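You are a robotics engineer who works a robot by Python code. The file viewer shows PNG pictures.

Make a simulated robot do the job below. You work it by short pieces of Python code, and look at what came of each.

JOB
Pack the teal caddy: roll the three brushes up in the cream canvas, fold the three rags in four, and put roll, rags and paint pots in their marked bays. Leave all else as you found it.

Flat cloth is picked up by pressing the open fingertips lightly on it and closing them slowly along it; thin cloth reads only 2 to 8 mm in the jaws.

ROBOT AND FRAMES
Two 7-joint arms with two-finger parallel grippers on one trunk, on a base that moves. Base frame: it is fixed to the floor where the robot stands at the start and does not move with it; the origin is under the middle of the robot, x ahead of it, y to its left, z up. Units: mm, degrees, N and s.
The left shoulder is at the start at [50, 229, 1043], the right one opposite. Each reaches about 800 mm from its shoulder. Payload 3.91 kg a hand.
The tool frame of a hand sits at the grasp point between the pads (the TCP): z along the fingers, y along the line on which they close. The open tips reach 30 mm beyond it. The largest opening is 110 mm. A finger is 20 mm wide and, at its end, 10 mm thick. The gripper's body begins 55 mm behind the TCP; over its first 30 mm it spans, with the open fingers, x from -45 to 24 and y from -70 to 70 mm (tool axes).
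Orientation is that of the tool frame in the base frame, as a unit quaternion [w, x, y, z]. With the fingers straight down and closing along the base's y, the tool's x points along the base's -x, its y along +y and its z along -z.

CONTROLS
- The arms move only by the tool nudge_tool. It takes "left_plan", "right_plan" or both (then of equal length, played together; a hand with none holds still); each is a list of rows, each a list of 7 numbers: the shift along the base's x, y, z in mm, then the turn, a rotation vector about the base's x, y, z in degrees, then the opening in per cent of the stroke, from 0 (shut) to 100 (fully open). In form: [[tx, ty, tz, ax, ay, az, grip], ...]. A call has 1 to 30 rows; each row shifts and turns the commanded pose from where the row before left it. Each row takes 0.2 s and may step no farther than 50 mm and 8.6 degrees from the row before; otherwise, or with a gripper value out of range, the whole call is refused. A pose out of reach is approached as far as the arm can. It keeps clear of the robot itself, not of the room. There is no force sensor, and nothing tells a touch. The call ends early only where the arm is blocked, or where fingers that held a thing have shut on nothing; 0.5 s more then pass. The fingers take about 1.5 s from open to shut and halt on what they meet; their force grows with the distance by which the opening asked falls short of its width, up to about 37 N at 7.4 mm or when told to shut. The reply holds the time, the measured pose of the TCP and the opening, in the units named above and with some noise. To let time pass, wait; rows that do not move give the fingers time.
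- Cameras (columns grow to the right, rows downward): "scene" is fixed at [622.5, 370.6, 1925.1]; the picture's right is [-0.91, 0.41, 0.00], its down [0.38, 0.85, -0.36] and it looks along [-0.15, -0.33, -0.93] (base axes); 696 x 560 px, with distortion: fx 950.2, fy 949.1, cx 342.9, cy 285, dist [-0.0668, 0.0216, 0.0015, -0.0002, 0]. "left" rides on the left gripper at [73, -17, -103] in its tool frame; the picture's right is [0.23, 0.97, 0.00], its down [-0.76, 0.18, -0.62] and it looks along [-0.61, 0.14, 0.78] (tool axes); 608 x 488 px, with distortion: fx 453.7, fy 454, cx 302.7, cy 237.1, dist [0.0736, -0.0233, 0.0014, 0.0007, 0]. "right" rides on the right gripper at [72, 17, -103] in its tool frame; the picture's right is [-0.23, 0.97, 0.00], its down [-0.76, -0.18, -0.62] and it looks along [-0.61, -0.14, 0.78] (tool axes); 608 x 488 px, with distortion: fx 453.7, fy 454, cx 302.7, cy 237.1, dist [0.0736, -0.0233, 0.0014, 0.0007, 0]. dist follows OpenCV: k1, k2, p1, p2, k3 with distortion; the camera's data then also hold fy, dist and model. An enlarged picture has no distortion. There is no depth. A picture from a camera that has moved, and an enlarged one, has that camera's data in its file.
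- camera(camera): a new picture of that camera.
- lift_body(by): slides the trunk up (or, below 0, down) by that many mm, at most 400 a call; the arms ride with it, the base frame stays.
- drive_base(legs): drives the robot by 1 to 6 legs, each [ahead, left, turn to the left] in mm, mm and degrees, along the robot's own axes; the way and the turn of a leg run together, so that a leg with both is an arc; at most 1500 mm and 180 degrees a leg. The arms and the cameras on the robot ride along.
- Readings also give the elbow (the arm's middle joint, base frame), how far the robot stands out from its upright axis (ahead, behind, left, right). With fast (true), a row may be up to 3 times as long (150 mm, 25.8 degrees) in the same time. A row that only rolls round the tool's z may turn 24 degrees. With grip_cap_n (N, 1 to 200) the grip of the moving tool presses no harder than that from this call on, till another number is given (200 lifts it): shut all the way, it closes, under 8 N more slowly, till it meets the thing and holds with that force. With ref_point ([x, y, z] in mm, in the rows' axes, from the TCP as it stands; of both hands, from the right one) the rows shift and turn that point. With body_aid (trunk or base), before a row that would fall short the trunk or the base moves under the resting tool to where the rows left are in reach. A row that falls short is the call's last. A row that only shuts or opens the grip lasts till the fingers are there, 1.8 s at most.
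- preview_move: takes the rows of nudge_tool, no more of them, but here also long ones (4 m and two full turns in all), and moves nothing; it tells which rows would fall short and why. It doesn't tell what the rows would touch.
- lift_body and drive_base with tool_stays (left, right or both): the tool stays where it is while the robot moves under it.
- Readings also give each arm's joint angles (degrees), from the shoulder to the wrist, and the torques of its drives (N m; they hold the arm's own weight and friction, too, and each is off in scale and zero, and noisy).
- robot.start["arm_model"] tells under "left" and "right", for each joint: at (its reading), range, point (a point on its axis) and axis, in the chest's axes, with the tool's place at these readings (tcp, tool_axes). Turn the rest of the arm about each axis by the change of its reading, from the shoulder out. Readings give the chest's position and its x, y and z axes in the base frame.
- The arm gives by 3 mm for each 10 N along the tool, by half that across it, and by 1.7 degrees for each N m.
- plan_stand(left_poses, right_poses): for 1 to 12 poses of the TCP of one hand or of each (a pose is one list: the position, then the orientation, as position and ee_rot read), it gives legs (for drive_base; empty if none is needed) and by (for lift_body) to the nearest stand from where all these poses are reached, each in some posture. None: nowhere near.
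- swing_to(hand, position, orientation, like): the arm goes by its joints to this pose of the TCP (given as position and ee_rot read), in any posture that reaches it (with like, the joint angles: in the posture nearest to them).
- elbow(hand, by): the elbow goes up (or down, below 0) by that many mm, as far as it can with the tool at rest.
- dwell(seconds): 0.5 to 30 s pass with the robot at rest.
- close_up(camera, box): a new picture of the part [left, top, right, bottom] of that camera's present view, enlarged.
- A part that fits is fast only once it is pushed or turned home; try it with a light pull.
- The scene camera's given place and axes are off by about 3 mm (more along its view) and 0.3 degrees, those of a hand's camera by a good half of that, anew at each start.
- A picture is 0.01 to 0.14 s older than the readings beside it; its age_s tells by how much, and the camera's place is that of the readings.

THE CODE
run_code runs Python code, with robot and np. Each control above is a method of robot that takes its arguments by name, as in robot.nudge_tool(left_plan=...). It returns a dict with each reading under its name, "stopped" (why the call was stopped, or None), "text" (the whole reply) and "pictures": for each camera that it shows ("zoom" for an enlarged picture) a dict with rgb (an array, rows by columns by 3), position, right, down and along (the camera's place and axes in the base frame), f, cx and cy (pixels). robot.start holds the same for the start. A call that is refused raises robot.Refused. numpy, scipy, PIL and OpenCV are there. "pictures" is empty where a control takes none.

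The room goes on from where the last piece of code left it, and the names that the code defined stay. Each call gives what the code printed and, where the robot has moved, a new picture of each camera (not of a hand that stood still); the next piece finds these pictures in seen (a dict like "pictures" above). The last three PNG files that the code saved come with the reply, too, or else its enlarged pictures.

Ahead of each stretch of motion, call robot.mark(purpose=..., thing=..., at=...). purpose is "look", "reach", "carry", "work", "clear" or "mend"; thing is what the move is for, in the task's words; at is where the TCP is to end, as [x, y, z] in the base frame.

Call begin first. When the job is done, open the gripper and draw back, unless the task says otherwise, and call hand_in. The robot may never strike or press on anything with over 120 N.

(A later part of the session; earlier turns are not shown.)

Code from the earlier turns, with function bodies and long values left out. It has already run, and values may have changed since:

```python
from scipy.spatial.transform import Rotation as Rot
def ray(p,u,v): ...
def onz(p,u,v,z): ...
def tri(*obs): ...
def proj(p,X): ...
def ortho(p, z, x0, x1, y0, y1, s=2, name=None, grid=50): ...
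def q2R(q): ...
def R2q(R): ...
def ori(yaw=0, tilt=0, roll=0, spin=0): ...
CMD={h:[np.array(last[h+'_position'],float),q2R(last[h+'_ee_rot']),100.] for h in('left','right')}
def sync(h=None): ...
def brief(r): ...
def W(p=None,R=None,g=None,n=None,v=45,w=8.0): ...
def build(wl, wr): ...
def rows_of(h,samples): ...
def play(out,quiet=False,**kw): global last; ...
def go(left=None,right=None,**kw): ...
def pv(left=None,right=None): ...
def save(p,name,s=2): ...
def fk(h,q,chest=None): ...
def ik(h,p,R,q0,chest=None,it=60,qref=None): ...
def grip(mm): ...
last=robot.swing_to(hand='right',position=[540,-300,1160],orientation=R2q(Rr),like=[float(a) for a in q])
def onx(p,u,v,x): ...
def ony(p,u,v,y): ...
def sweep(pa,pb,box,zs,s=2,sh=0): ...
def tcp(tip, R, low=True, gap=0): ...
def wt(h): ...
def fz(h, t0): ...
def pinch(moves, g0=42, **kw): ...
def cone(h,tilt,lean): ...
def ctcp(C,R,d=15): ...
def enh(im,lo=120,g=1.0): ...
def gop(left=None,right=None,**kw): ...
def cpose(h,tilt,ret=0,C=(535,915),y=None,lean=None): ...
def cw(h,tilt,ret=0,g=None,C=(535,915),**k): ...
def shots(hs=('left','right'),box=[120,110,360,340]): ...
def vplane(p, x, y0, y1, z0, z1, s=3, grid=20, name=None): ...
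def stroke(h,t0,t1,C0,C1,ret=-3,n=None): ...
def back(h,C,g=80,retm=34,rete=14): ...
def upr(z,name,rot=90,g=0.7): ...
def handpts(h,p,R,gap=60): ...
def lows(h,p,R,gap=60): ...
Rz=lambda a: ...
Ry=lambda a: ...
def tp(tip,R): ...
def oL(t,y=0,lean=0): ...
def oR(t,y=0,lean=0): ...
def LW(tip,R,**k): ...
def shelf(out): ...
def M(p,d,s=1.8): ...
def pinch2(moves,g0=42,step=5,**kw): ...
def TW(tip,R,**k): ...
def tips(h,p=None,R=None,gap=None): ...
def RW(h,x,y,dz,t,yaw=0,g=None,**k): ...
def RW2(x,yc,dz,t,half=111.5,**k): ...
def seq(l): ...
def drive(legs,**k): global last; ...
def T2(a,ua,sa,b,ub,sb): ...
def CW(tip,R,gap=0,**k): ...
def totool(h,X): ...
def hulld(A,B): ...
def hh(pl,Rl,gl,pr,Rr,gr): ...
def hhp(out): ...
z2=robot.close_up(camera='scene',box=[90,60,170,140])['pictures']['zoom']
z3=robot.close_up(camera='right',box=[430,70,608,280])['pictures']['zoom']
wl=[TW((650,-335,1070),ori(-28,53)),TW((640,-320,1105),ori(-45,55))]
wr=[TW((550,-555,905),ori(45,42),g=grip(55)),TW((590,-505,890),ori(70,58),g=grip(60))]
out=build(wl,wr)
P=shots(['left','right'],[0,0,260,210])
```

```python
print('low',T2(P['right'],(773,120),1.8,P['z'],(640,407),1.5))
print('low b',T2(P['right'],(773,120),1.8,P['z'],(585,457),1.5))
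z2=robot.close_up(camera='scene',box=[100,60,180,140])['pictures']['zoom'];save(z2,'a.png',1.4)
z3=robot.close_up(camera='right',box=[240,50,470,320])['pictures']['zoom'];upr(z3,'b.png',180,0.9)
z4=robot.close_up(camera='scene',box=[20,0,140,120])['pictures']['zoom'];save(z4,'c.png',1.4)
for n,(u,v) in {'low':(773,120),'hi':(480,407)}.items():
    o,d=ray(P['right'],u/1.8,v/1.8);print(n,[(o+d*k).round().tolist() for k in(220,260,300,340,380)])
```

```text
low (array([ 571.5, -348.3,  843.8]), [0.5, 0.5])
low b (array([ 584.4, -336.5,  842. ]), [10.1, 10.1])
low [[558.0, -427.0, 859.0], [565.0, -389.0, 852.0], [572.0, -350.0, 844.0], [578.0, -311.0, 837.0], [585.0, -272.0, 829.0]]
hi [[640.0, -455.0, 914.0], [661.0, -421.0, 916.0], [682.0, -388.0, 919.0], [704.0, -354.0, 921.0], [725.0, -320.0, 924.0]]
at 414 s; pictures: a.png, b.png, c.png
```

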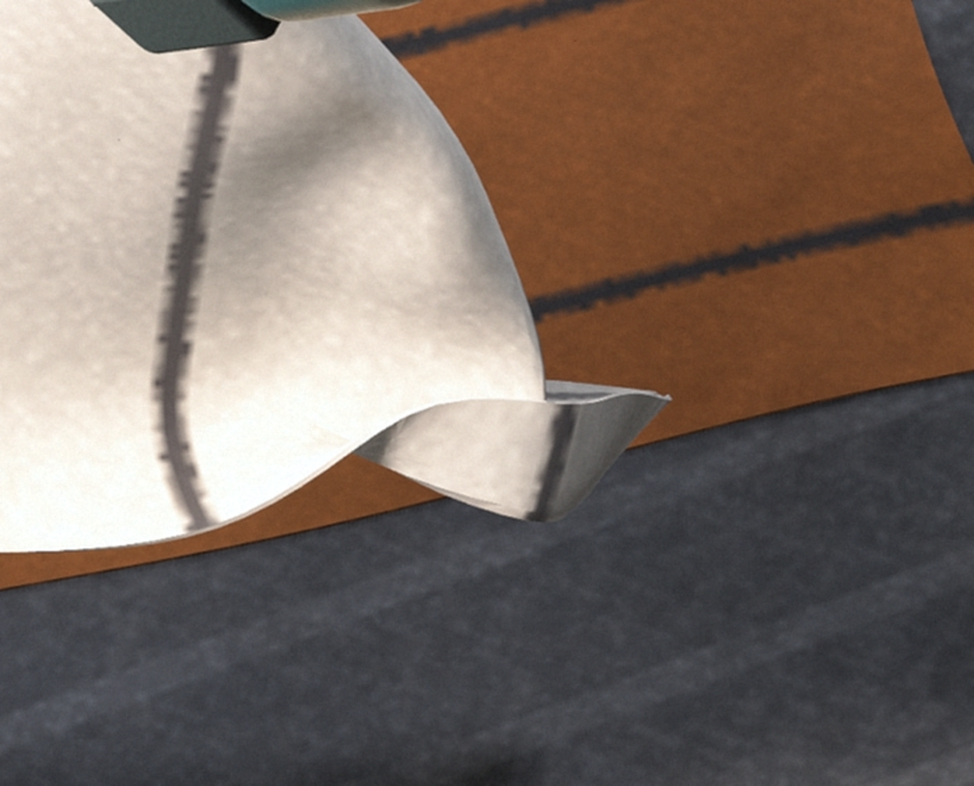

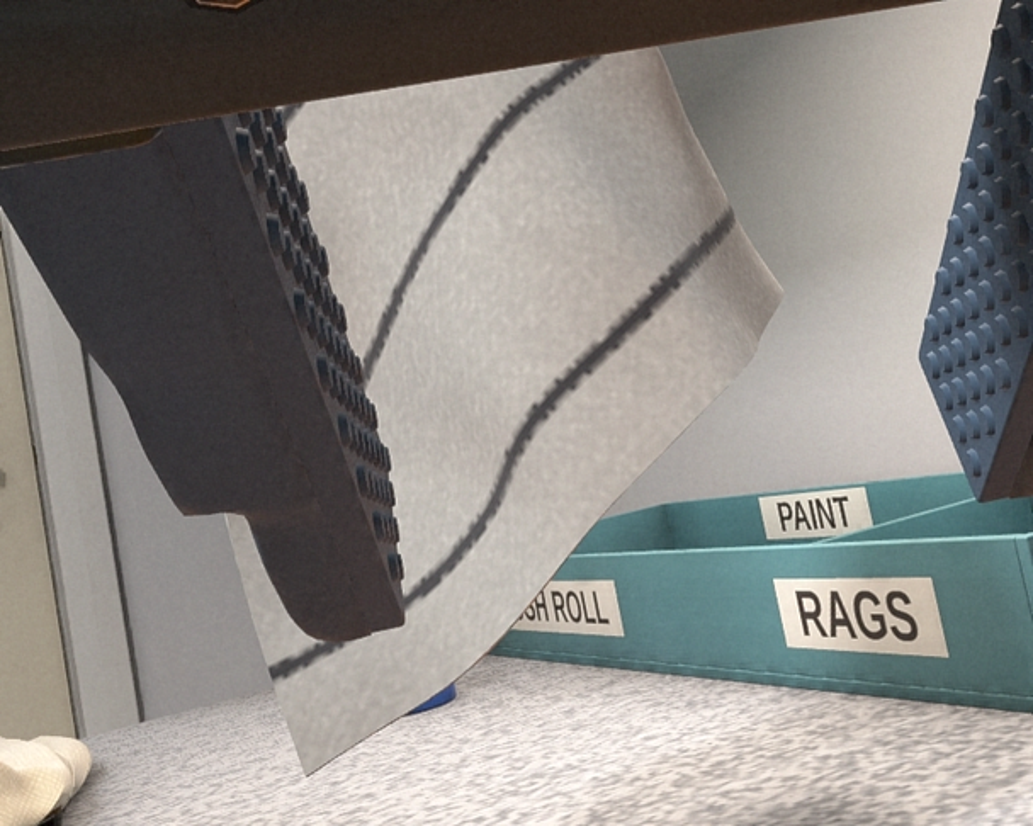

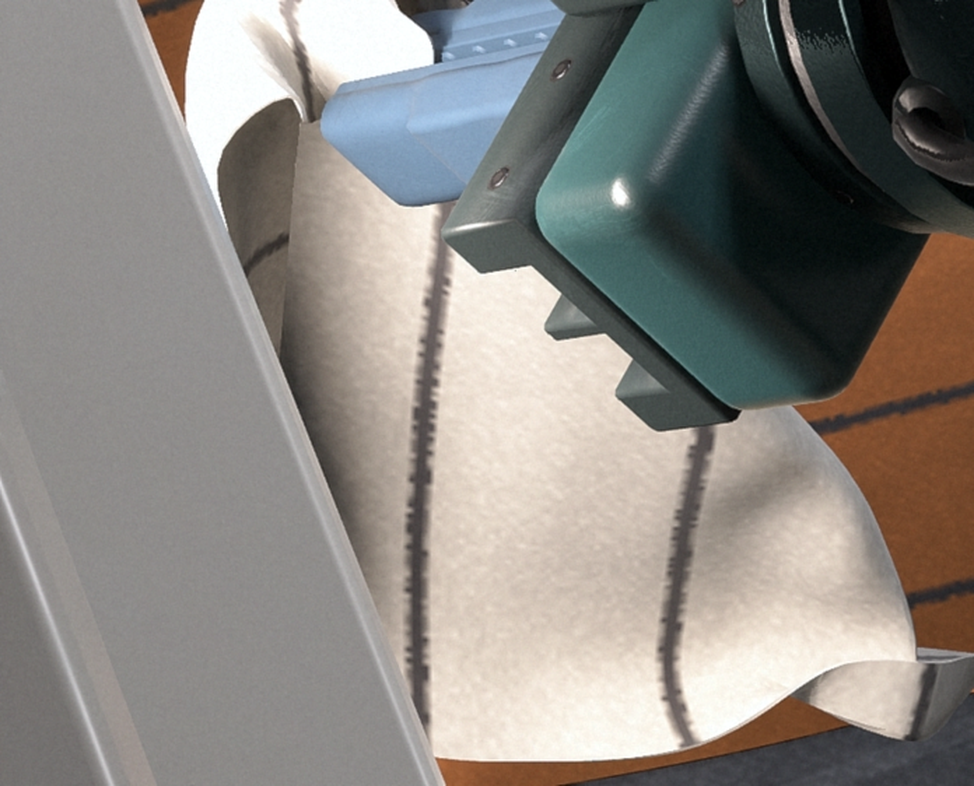

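```python
robot.mark(purpose='work',thing='white rag',at=[620,-290,1120])
out=build([TW((640,-300,1110),oL(55,-30),w=8)],None);shelf(out);hhp(out)
gop(out)
robot.dwell(seconds=0.5)
P=shots(['right'],[0,0,200,160]);upr(P['right'],'a.png',180,0.9)
```

```text
left shelf clearance 34
hand-hand (266, 'fing', 'body', 0)
11 rows; every row is in reach
t 416.6 stopped None
 left [618.5, -287.2, 1128.4] (cmd [618.7, -287.7, 1127.2], ang err 0.4) gap 1.7 J [134, 55, -103, 115, 91, -54, -52] elbow [324.2, 36.1, 1172.0]
 right [581.8, -528.3, 906.0] (cmd [581.3, -528.9, 905.9], ang err 0.3) gap 59.2 J [93, 60, -100, 118, 111, -27, -27] elbow [353.1, -922.0, 1046.9]
 base [128.7, -433.9, -0.2] chest [129.4, -435.1, 1042.2]
at 418 s; pictures: scene, left, c.png, a.png
```

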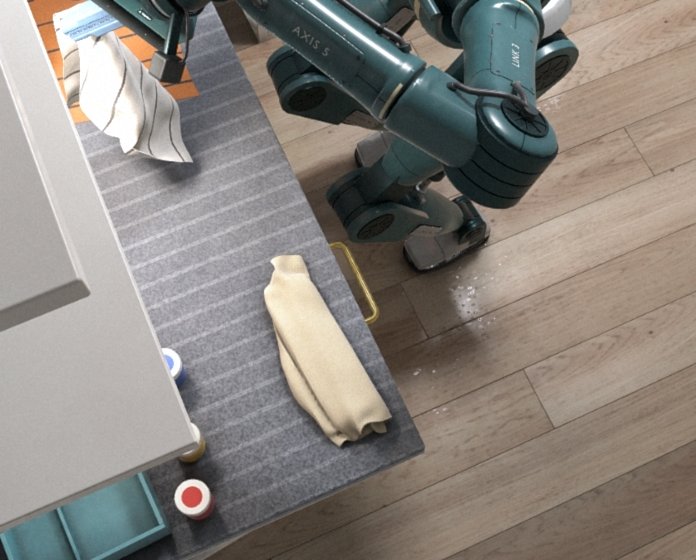

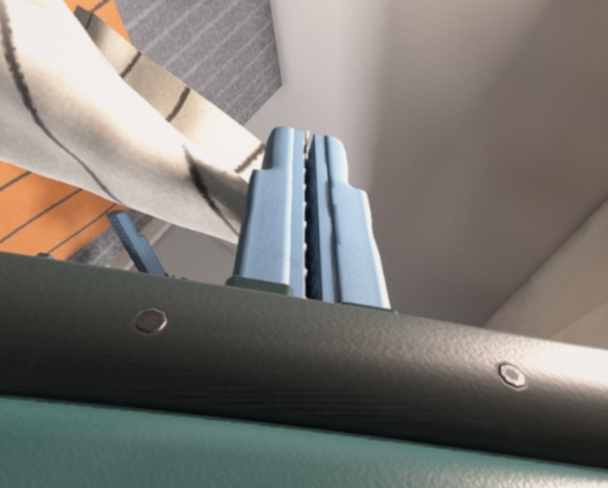

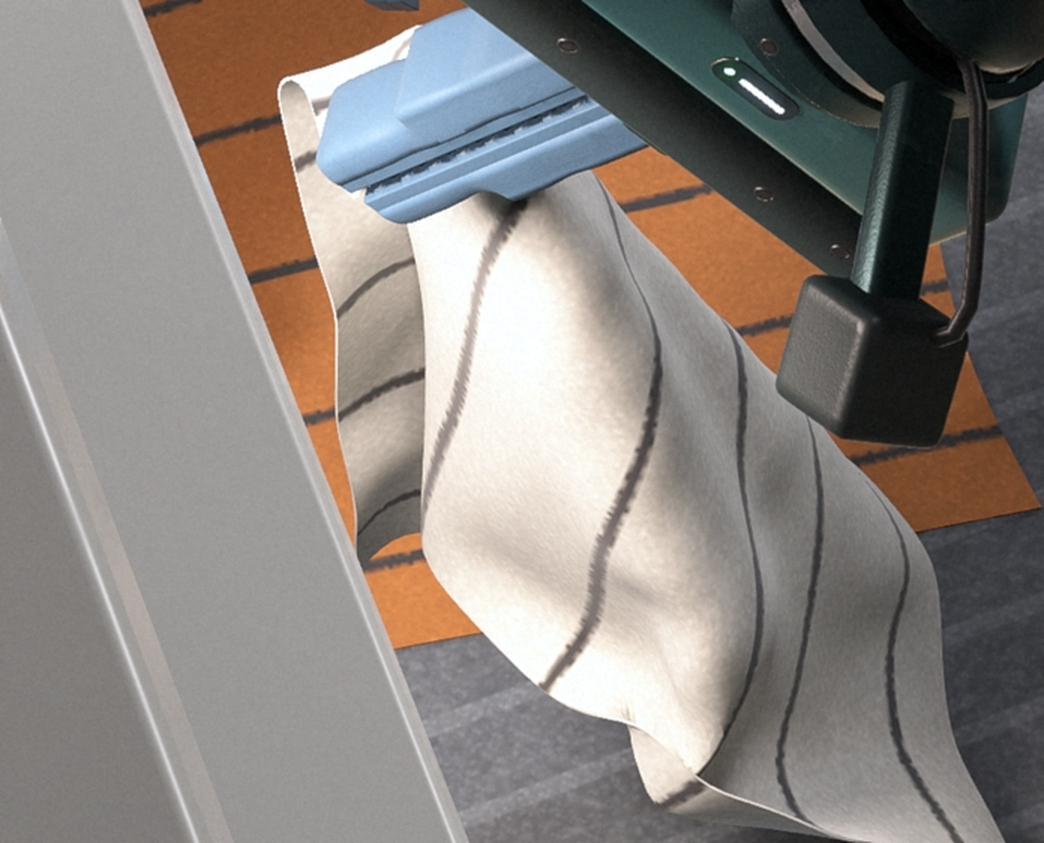

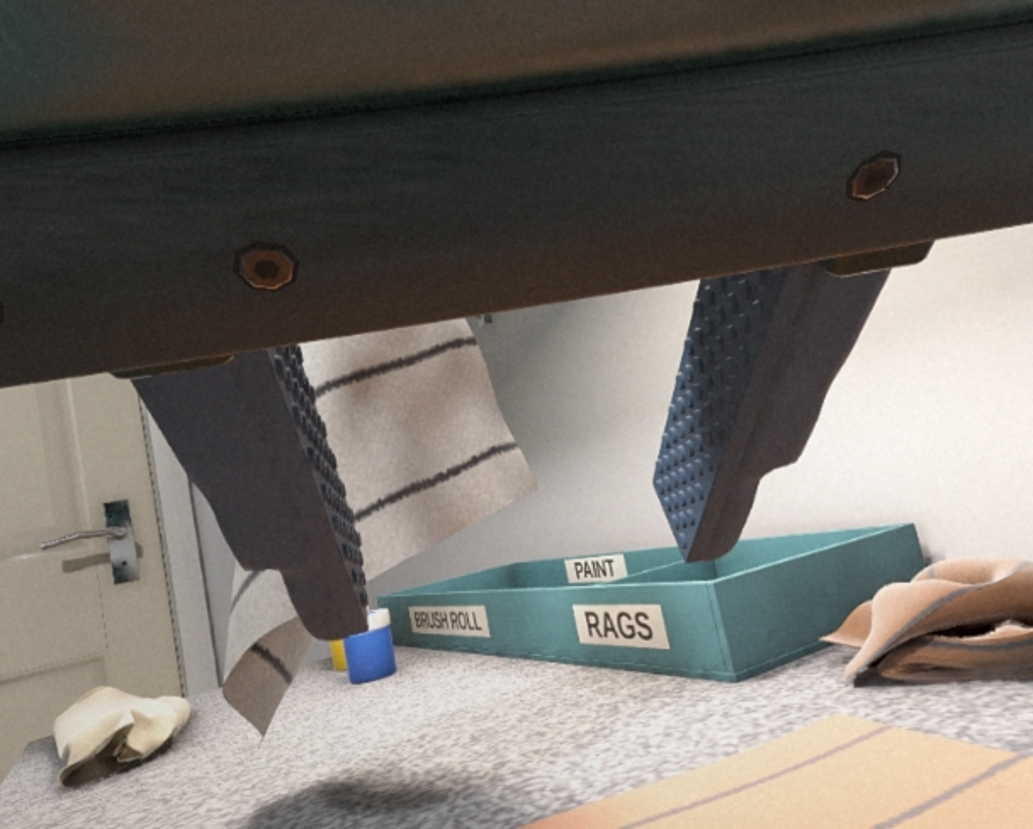

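```python
pl=robot.camera(camera='left')['pictures']['left']
def UP(u,v,p=None,s=1.7):
    h,w=(p or P['right'])['rgb'].shape[:2];return (w-1-u/s,h-1-v/s)
pr=P['right']
print('c4',tri((pr,*UP(538,488)),(P['z'],360/1.5,567/1.5)),tri((pr,*UP(538,488)),(pl,82,7)))
print('s5',tri((pr,*UP(517,444)),(P['z'],360/1.5,533/1.5)))
print('s4',tri((pr,*UP(475,340)),(P['z'],338/1.5,417/1.5)))
zl=robot.close_up(camera='left',box=[40,0,200,130])['pictures']['zoom'];save(zl,'a.png',1.4)
zz=robot.close_up(camera='scene',box=[50,60,130,130])['pictures']['zoom'];save(zz,'c.png',1.4)
zr=robot.close_up(camera='right',box=[260,150,420,310])['pictures']['zoom'];upr(zr,'b.png',180,0.9)
```

```text
c4 (array([ 682.8, -345.1,  905.1]), [1.5, 1.5]) (array([ 684. , -349.1,  906.7]), [1.9, 1.9])
s5 (array([ 679.1, -340.1,  925.7]), [2.0, 2.0])
s4 (array([ 671.1, -336.3,  975.1]), [1.6, 1.6])
at 419 s; pictures: a.png, c.png, b.png
```

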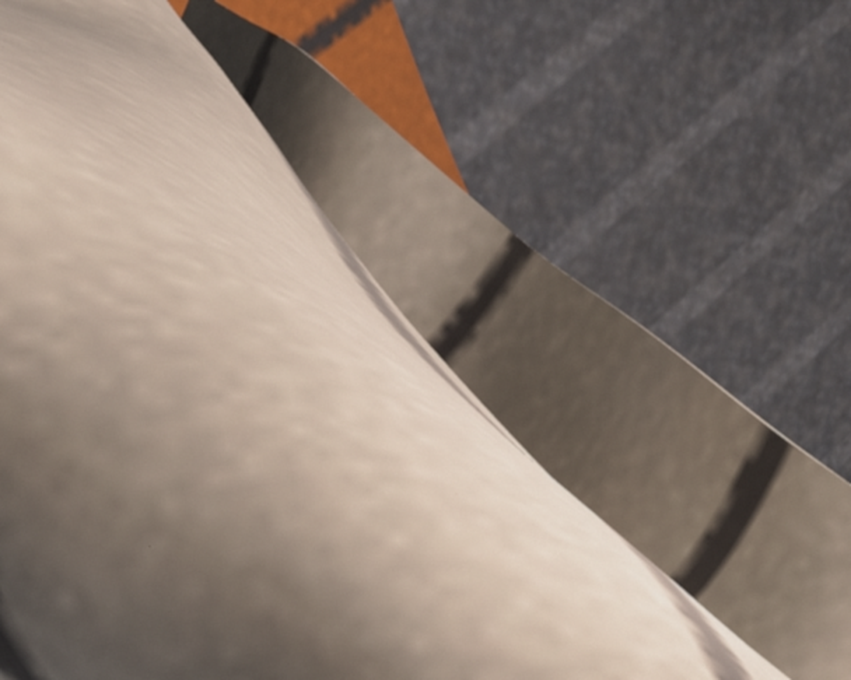

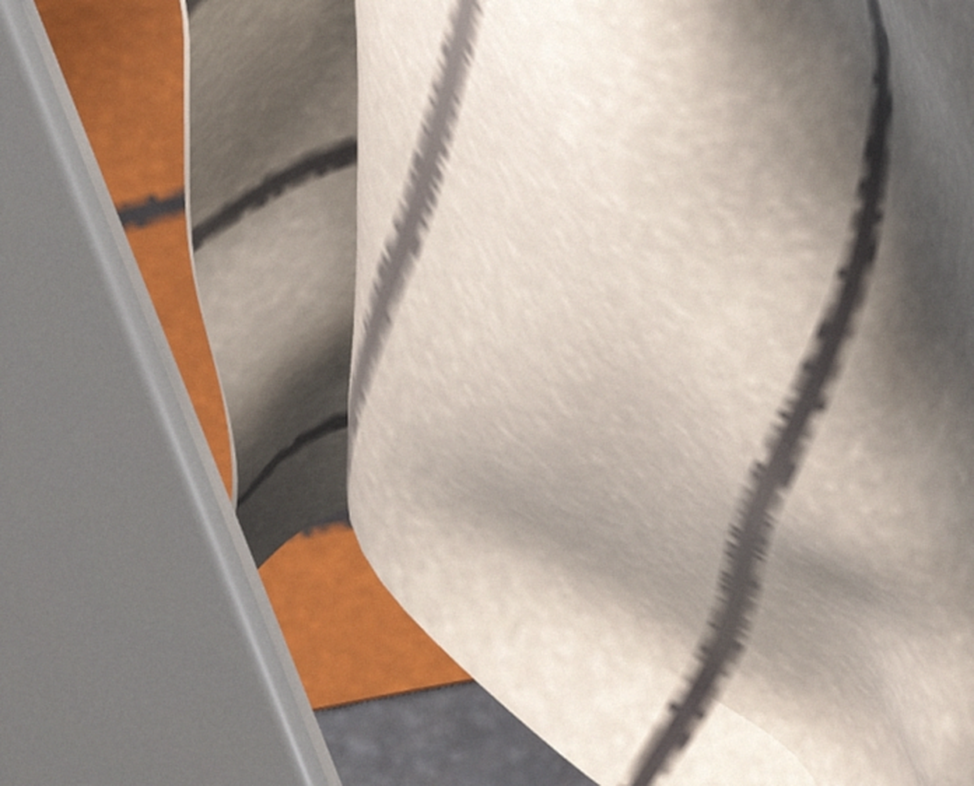

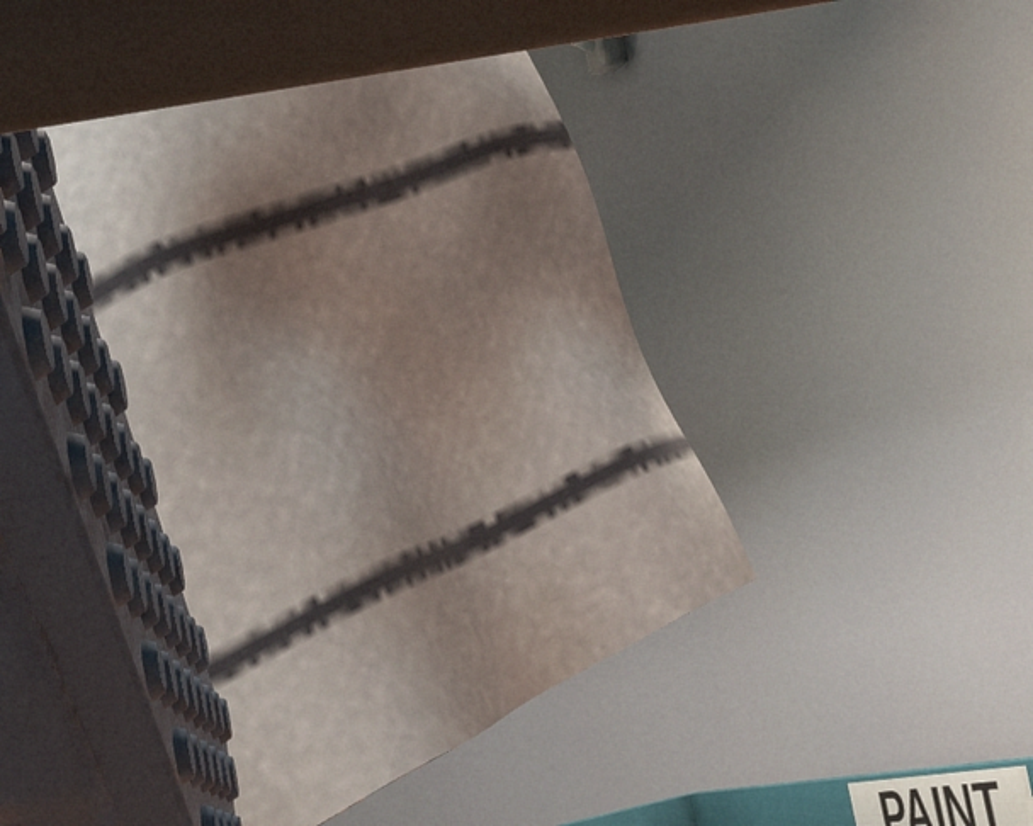

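```python
robot.mark(purpose='reach',thing='white rag',at=[590,-500,920])
wl=[TW((565,-375,1110),oL(55,-78),v=12,w=5)]
wr=[TW((600,-520,922),ori(118,70),g=grip(56))]
out=build(wl,wr);shelf(out);hhp(out)
gop(out)
robot.dwell(seconds=0.5)
P=shots(['left','right'],[80,0,280,160]);upr(P['right'],'b.png',180,0.9)
```

```text
left shelf clearance 42
right shelf clearance 171
hand-hand (224, 'fing', 'fing', 9)
10 rows; every row is in reach
t 421.6 stopped None
 left [559.2, -350.4, 1128.0] (cmd [559.9, -351.0, 1127.2], ang err 0.4) gap 1.7 J [116, 53, -86, 106, 133, -57, -113] elbow [360.1, 30.0, 1133.2]
 right [613.1, -544.6, 932.0] (cmd [613.2, -544.9, 932.3], ang err 0.2) gap 56.1 J [74, 37, -70, 70, 144, -90, -84] elbow [429.1, -836.3, 976.0]
 base [128.7, -433.9, -0.2] chest [129.3, -435.0, 1041.7]
at 423 s; pictures: scene, right, left, a.png, c.png, b.png
```

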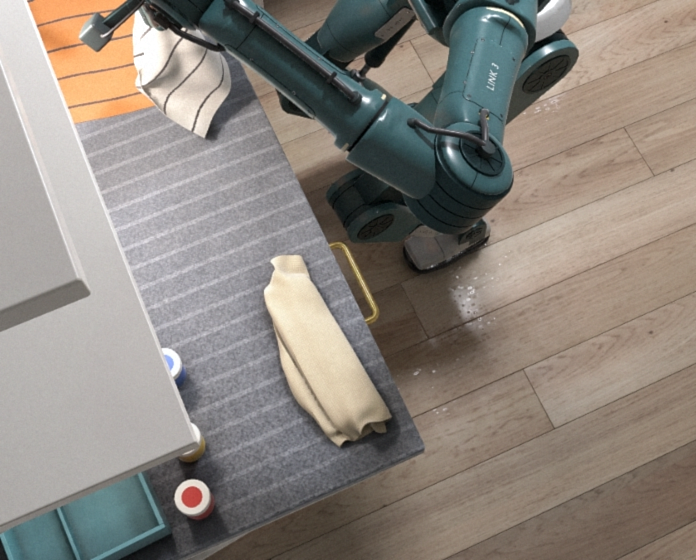

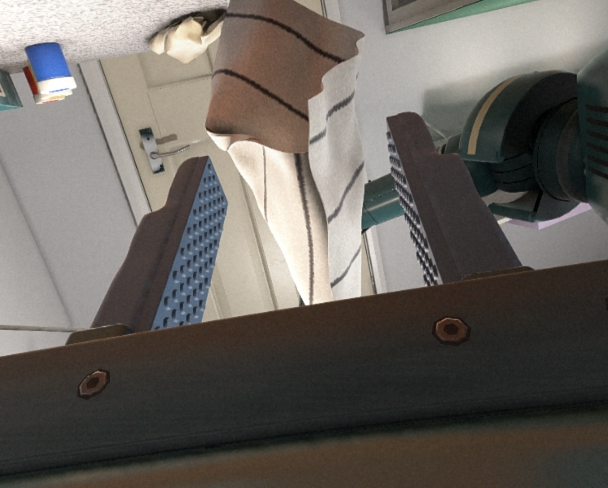

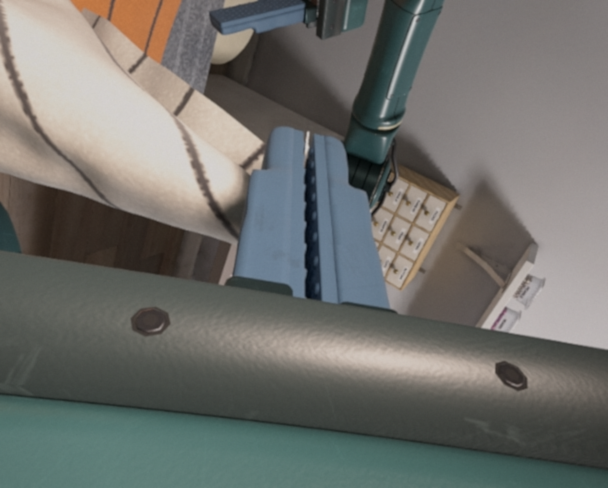

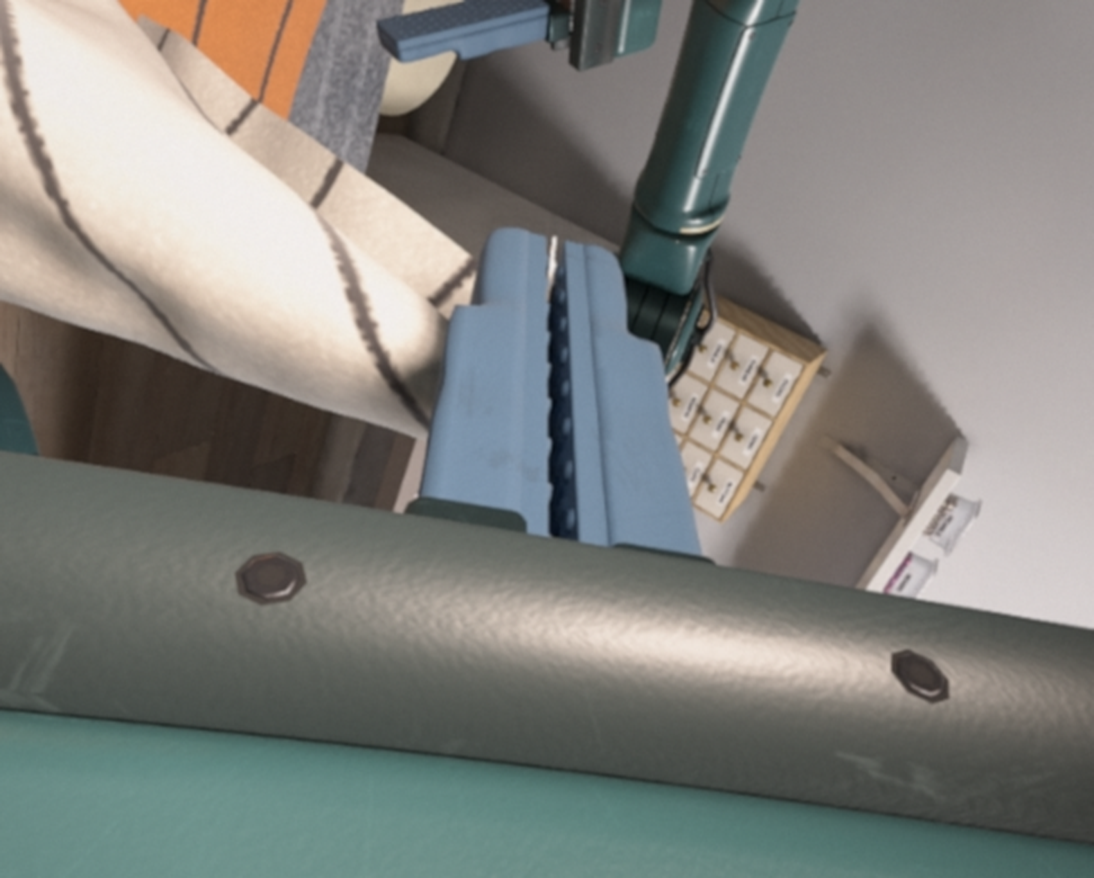

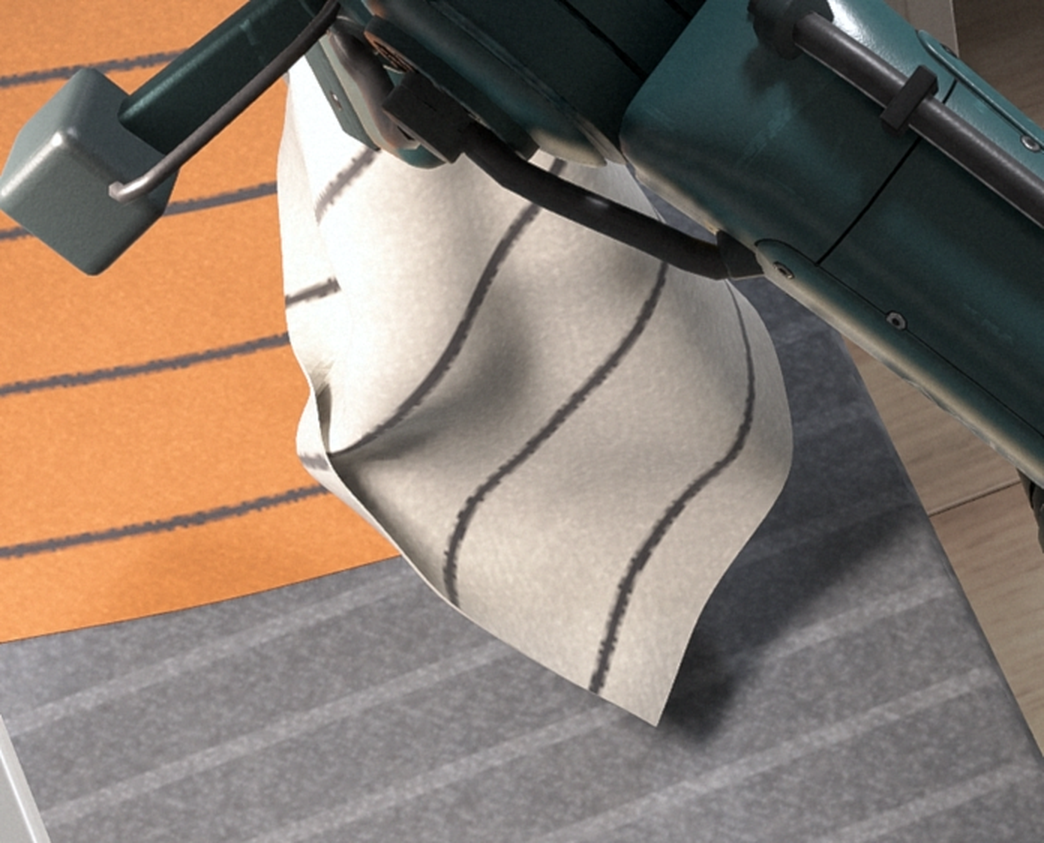

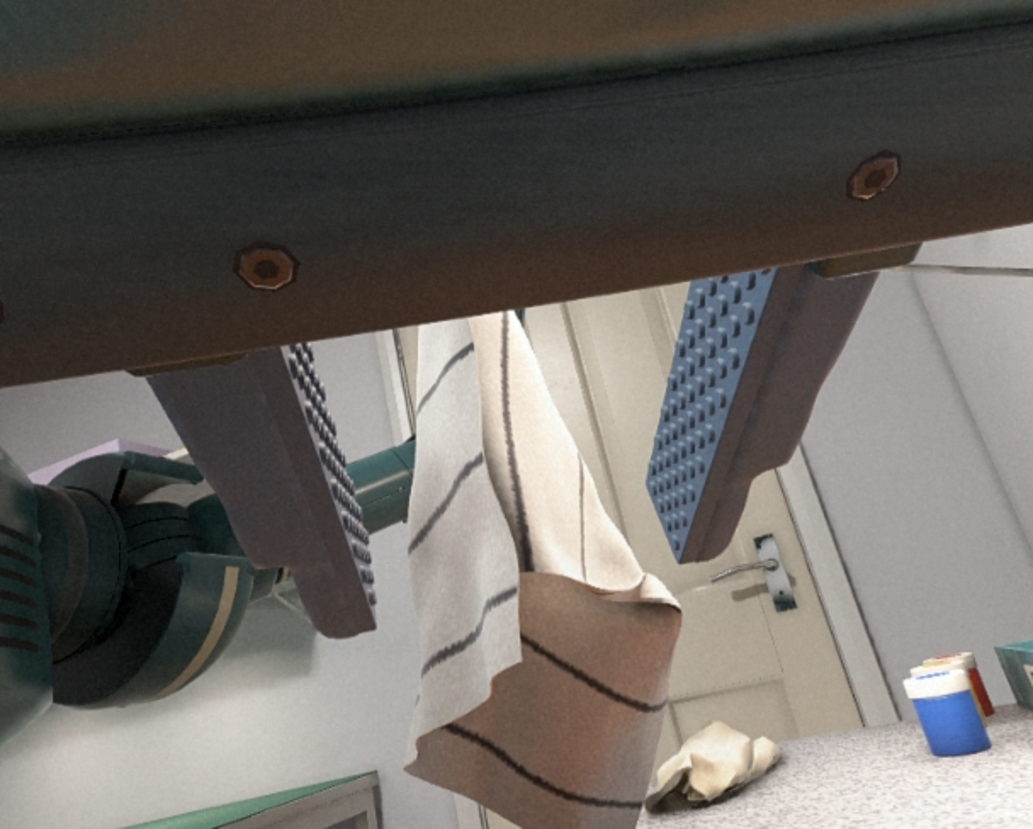

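```python
pr=P['right'];pl=P['left']
for n,a,b in(('c4',(522,661),(142,16)),('s5',(517,590),(168,32)),('s4',(481,457),(258,103)),('s3',(472,346),(342,163))):
    X,e=tri((pr,*UP(*a)),(pl,b[0]/1.8,b[1]/1.8));print(n,X,e,totool('right',X))
    o,d=ray(pr,*UP(*a));print('   on right ray',(o+d*((X-o)@d)).round(1))
for n,a in(('e1',(492,680)),('e2',(490,698)),('e3',(420,738))):
    o,d=ray(pr,*UP(*a));print(n,[(o+d*k).round().tolist() for k in(225,240,255,280)])
```

```text
c4 [ 558.9 -439.1  906.1] [3.0, 3.0] [-16.2  -1.7 120.3]
   on right ray [ 561.4 -438.   904.8]
s5 [ 559.8 -432.8  927. ] [2.8, 2.8] [-37.6  -5.4 118. ]
   on right ray [ 562.  -431.8  925.7]
s4 [ 555.  -427.   974.4] [3.0, 3.0] [-84.7  -3.9 108.7]
   on right ray [ 556.9 -425.6  972.6]
s3 [ 555.4 -412.4 1021.8] [3.0, 3.0] [-133.6  -11.1  104.4]
   on right ray [ 556.6 -410.9 1019.6]
e1 [[559.0, -456.0, 901.0], [553.0, -442.0, 902.0], [546.0, -429.0, 902.0], [536.0, -406.0, 902.0]]
e2 [[558.0, -457.0, 897.0], [551.0, -443.0, 897.0], [545.0, -430.0, 897.0], [534.0, -407.0, 896.0]]
e3 [[540.0, -466.0, 892.0], [532.0, -453.0, 891.0], [525.0, -440.0, 890.0], [512.0, -419.0, 889.0]]
at 423 s; pictures: none, as the robot has not moved
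```

```python
RR=ori(126,70)
robot.mark(purpose='reach',thing='white rag',at=tcp((544,-424,907),RR,low=False).round().tolist())
gop(None,[TW((568,-466,918),RR,n=3),TW((544,-424,907),RR,g=grip(48),n=3)])
P=shots(['left','right'],None);upr(P['right'],'b.png',180,0.9)
```

```text
6 rows; every row is in reach
t 424.9 stopped None
 left [559.2, -350.4, 1127.9] (cmd [559.9, -351.0, 1127.2], ang err 0.3) gap 1.7 J [116, 53, -86, 107, 133, -57, -113] elbow [360.0, 30.0, 1133.9]
 right [560.6, -446.2, 917.2] (cmd [560.6, -446.8, 917.3], ang err 0.3) gap 47.9 J [72, 29, -72, 79, 141, -82, -81] elbow [448.2, -796.0, 960.0]
 base [128.7, -433.9, -0.2] chest [129.5, -435.0, 1042.6]
at 425 s; pictures: scene, right, a.png, b.png
```

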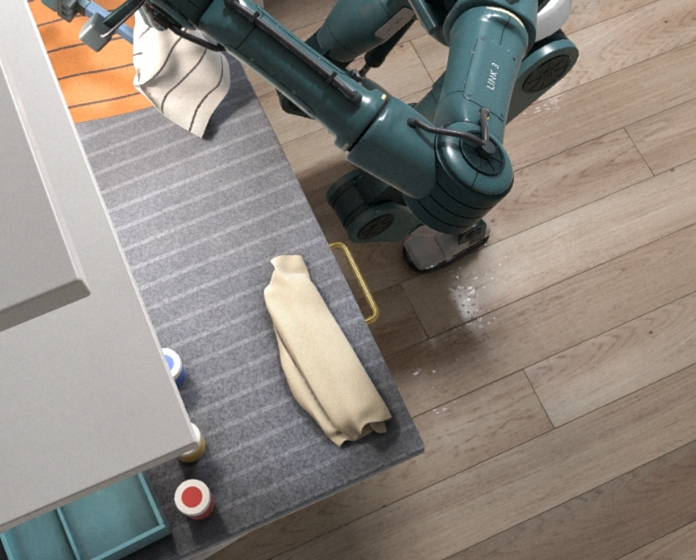

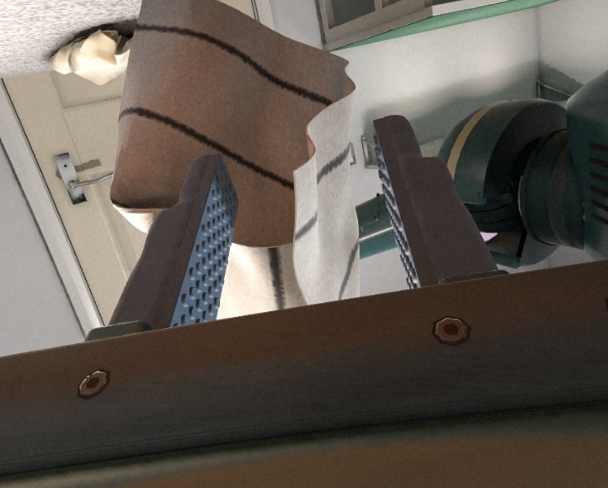

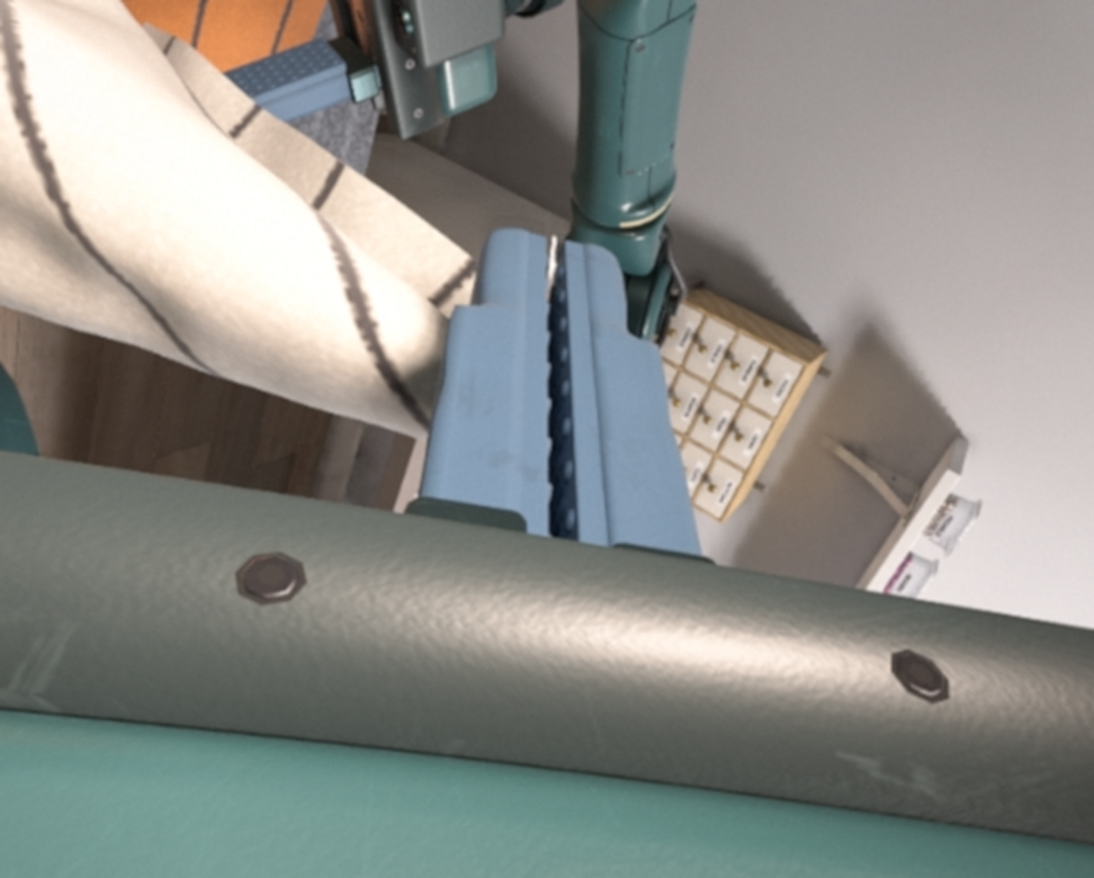

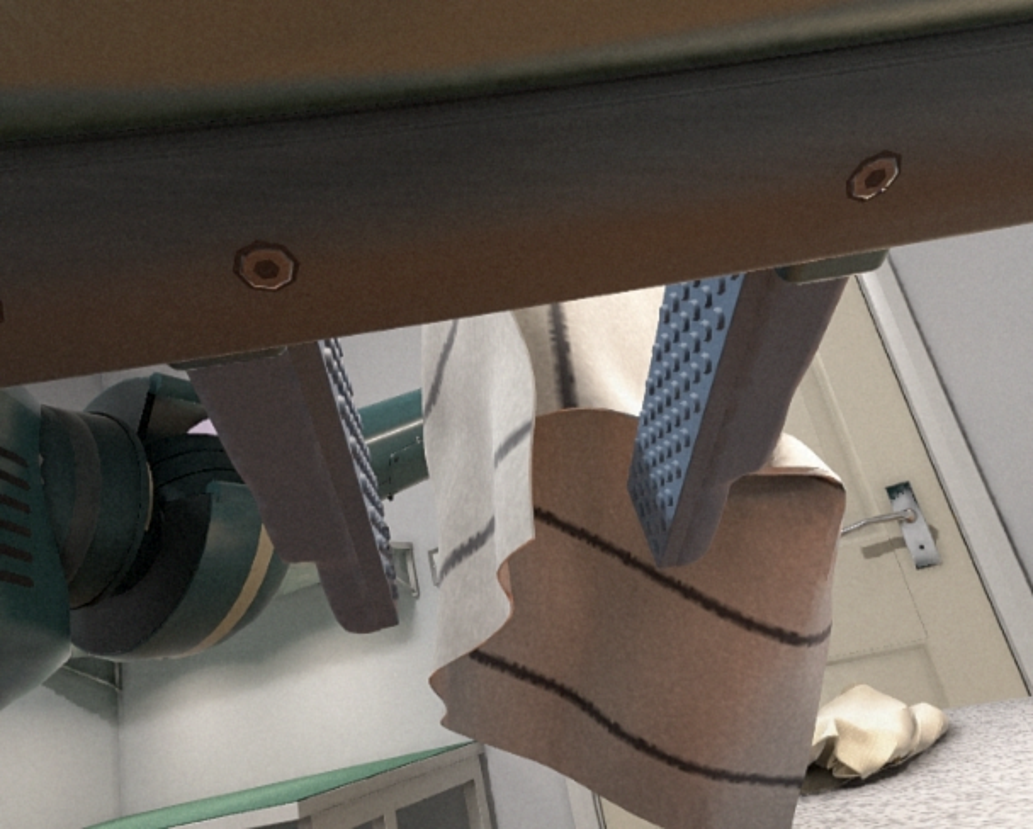

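```python
for n,a,b in(('c4',(522,661),(533,540)),('s5',(517,590),(532,428))):
    X,e=tri((pr,*UP(*a)),(P['right'],*UP(*b)));print(n,X,e,totool('right',X))
    o,d=ray(P['right'],*UP(*b));print([totool('right',o+d*k).tolist() for k in(120,130,140,150)])
```

```text
c4 [ 568.3 -458.6  903.3] [1.9, 1.9] [18.   1.1 -8.9]
[[13.8, 1.2, 0.9], [9.0, -0.1, 9.6], [4.2, -1.4, 18.3], [-0.7, -2.8, 26.9]]
s5 [ 564.3 -442.3  924. ] [1.9, 1.9] [-6.7 -5.3 -1.4]
[[-0.1, -1.9, -8.7], [-6.1, -3.5, -0.9], [-12.1, -5.1, 7.0], [-18.1, -6.7, 14.8]]
at 425 s; pictures: none, as the robot has not moved
```

```python
for n,a,b in(('c4',(533,540),(146,19)),('s5',(532,428),(172,35))):
    X,e=tri((P['right'],*UP(*a)),(P['left'],b[0]/1.8,b[1]/1.8));print(n,X,e,totool('right',X))
print(T2(P['left'],(351,78),1.8,P['left'],(351,79),1.8) if 0 else '')
```

```text
c4 [ 556.4 -441.7  906. ] [1.1, 1.1] [8.4 0.8 9.6]
s5 [ 557.6 -435.2  926.9] [1.3, 1.3] [-12.8  -4.    6.7]
at 425 s; pictures: none, as the robot has not moved
```

```python
pinch2({'right':RR.apply([0,0,3])+np.array([0,0,0])},g0=48,step=13)
from scipy.spatial.transform import Slerp
def slerp(A,B,s): return Rot.from_rotvec((B*A.inv()).as_rotvec()*s)*A
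def tipof(h): return CMD[h][0]+CMD[h][1].apply([0,0,30])
l0,r0=tipof('left'),tipof('right');RL0,RR0=CMD['left'][1],CMD['right'][1]
RL1,RR1=oL(55,0,22),oR(50,0,8);l1=np.array([640,-320,1085.])
d0=(r0-l0);L0=np.linalg.norm(d0);d0/=L0;d1=np.array([0,-1,0.]);print(L0)
wl=[];wr=[]
for s in np.linspace(0,1,15)[1:]:
    d=d0*(1-s)+d1*s;d/=np.linalg.norm(d);l=l0+(l1-l0)*s
    wl.append(TW(l,slerp(RL0,RL1,s),w=8.5));wr.append(TW(l+d*(L0+(210-L0)*s),slerp(RR0,RR1,s),w=8.5))
out=build(wl,wr);shelf(out);hhp(out)
robot.mark(purpose='work',thing='white rag',at=wr[-1]['p'].round().tolist())
if last['right_finger_gap']>1.2: gop(out)
P=shots(['left','right'],[0,0,260,210])
```

```text
t 426.3 stopped None
 left [559.2, -350.4, 1128.0] (cmd [559.9, -351.0, 1127.2], ang err 0.3) gap 1.7 J [116, 53, -86, 107, 133, -57, -113] elbow [360.0, 30.0, 1133.9]
 right [559.5, -444.0, 915.8] (cmd [558.9, -444.5, 916.2], ang err 0.3) gap 1.7 J [71, 28, -72, 79, 141, -82, -81] elbow [448.1, -794.9, 958.9]
 base [128.7, -433.9, -0.2] chest [129.4, -435.0, 1042.6]
210.52949491447737
left shelf clearance 50
right shelf clearance 58
hand-hand (157, 'fing', 'body', 0)
14 rows; every row is in reach
t 430.3 stopped None
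 left [616.0, -308.4, 1102.1] (cmd [617.2, -308.8, 1101.0], ang err 0.2) gap 1.7 J [134, 52, -107, 121, 78, -51, -21] elbow [332.0, 28.1, 1178.0]
 right [617.2, -534.6, 1103.6] (cmd [617.2, -534.2, 1104.1], ang err 0.3) gap 1.7 J [116, 39, -84, 115, 72, -82, -15] elbow [403.9, -845.1, 1156.0]
 base [128.7, -433.9, -0.2] chest [129.5, -435.1, 1041.7]
at 430 s; pictures: scene, right, left, a.png, b.png, c.png
```

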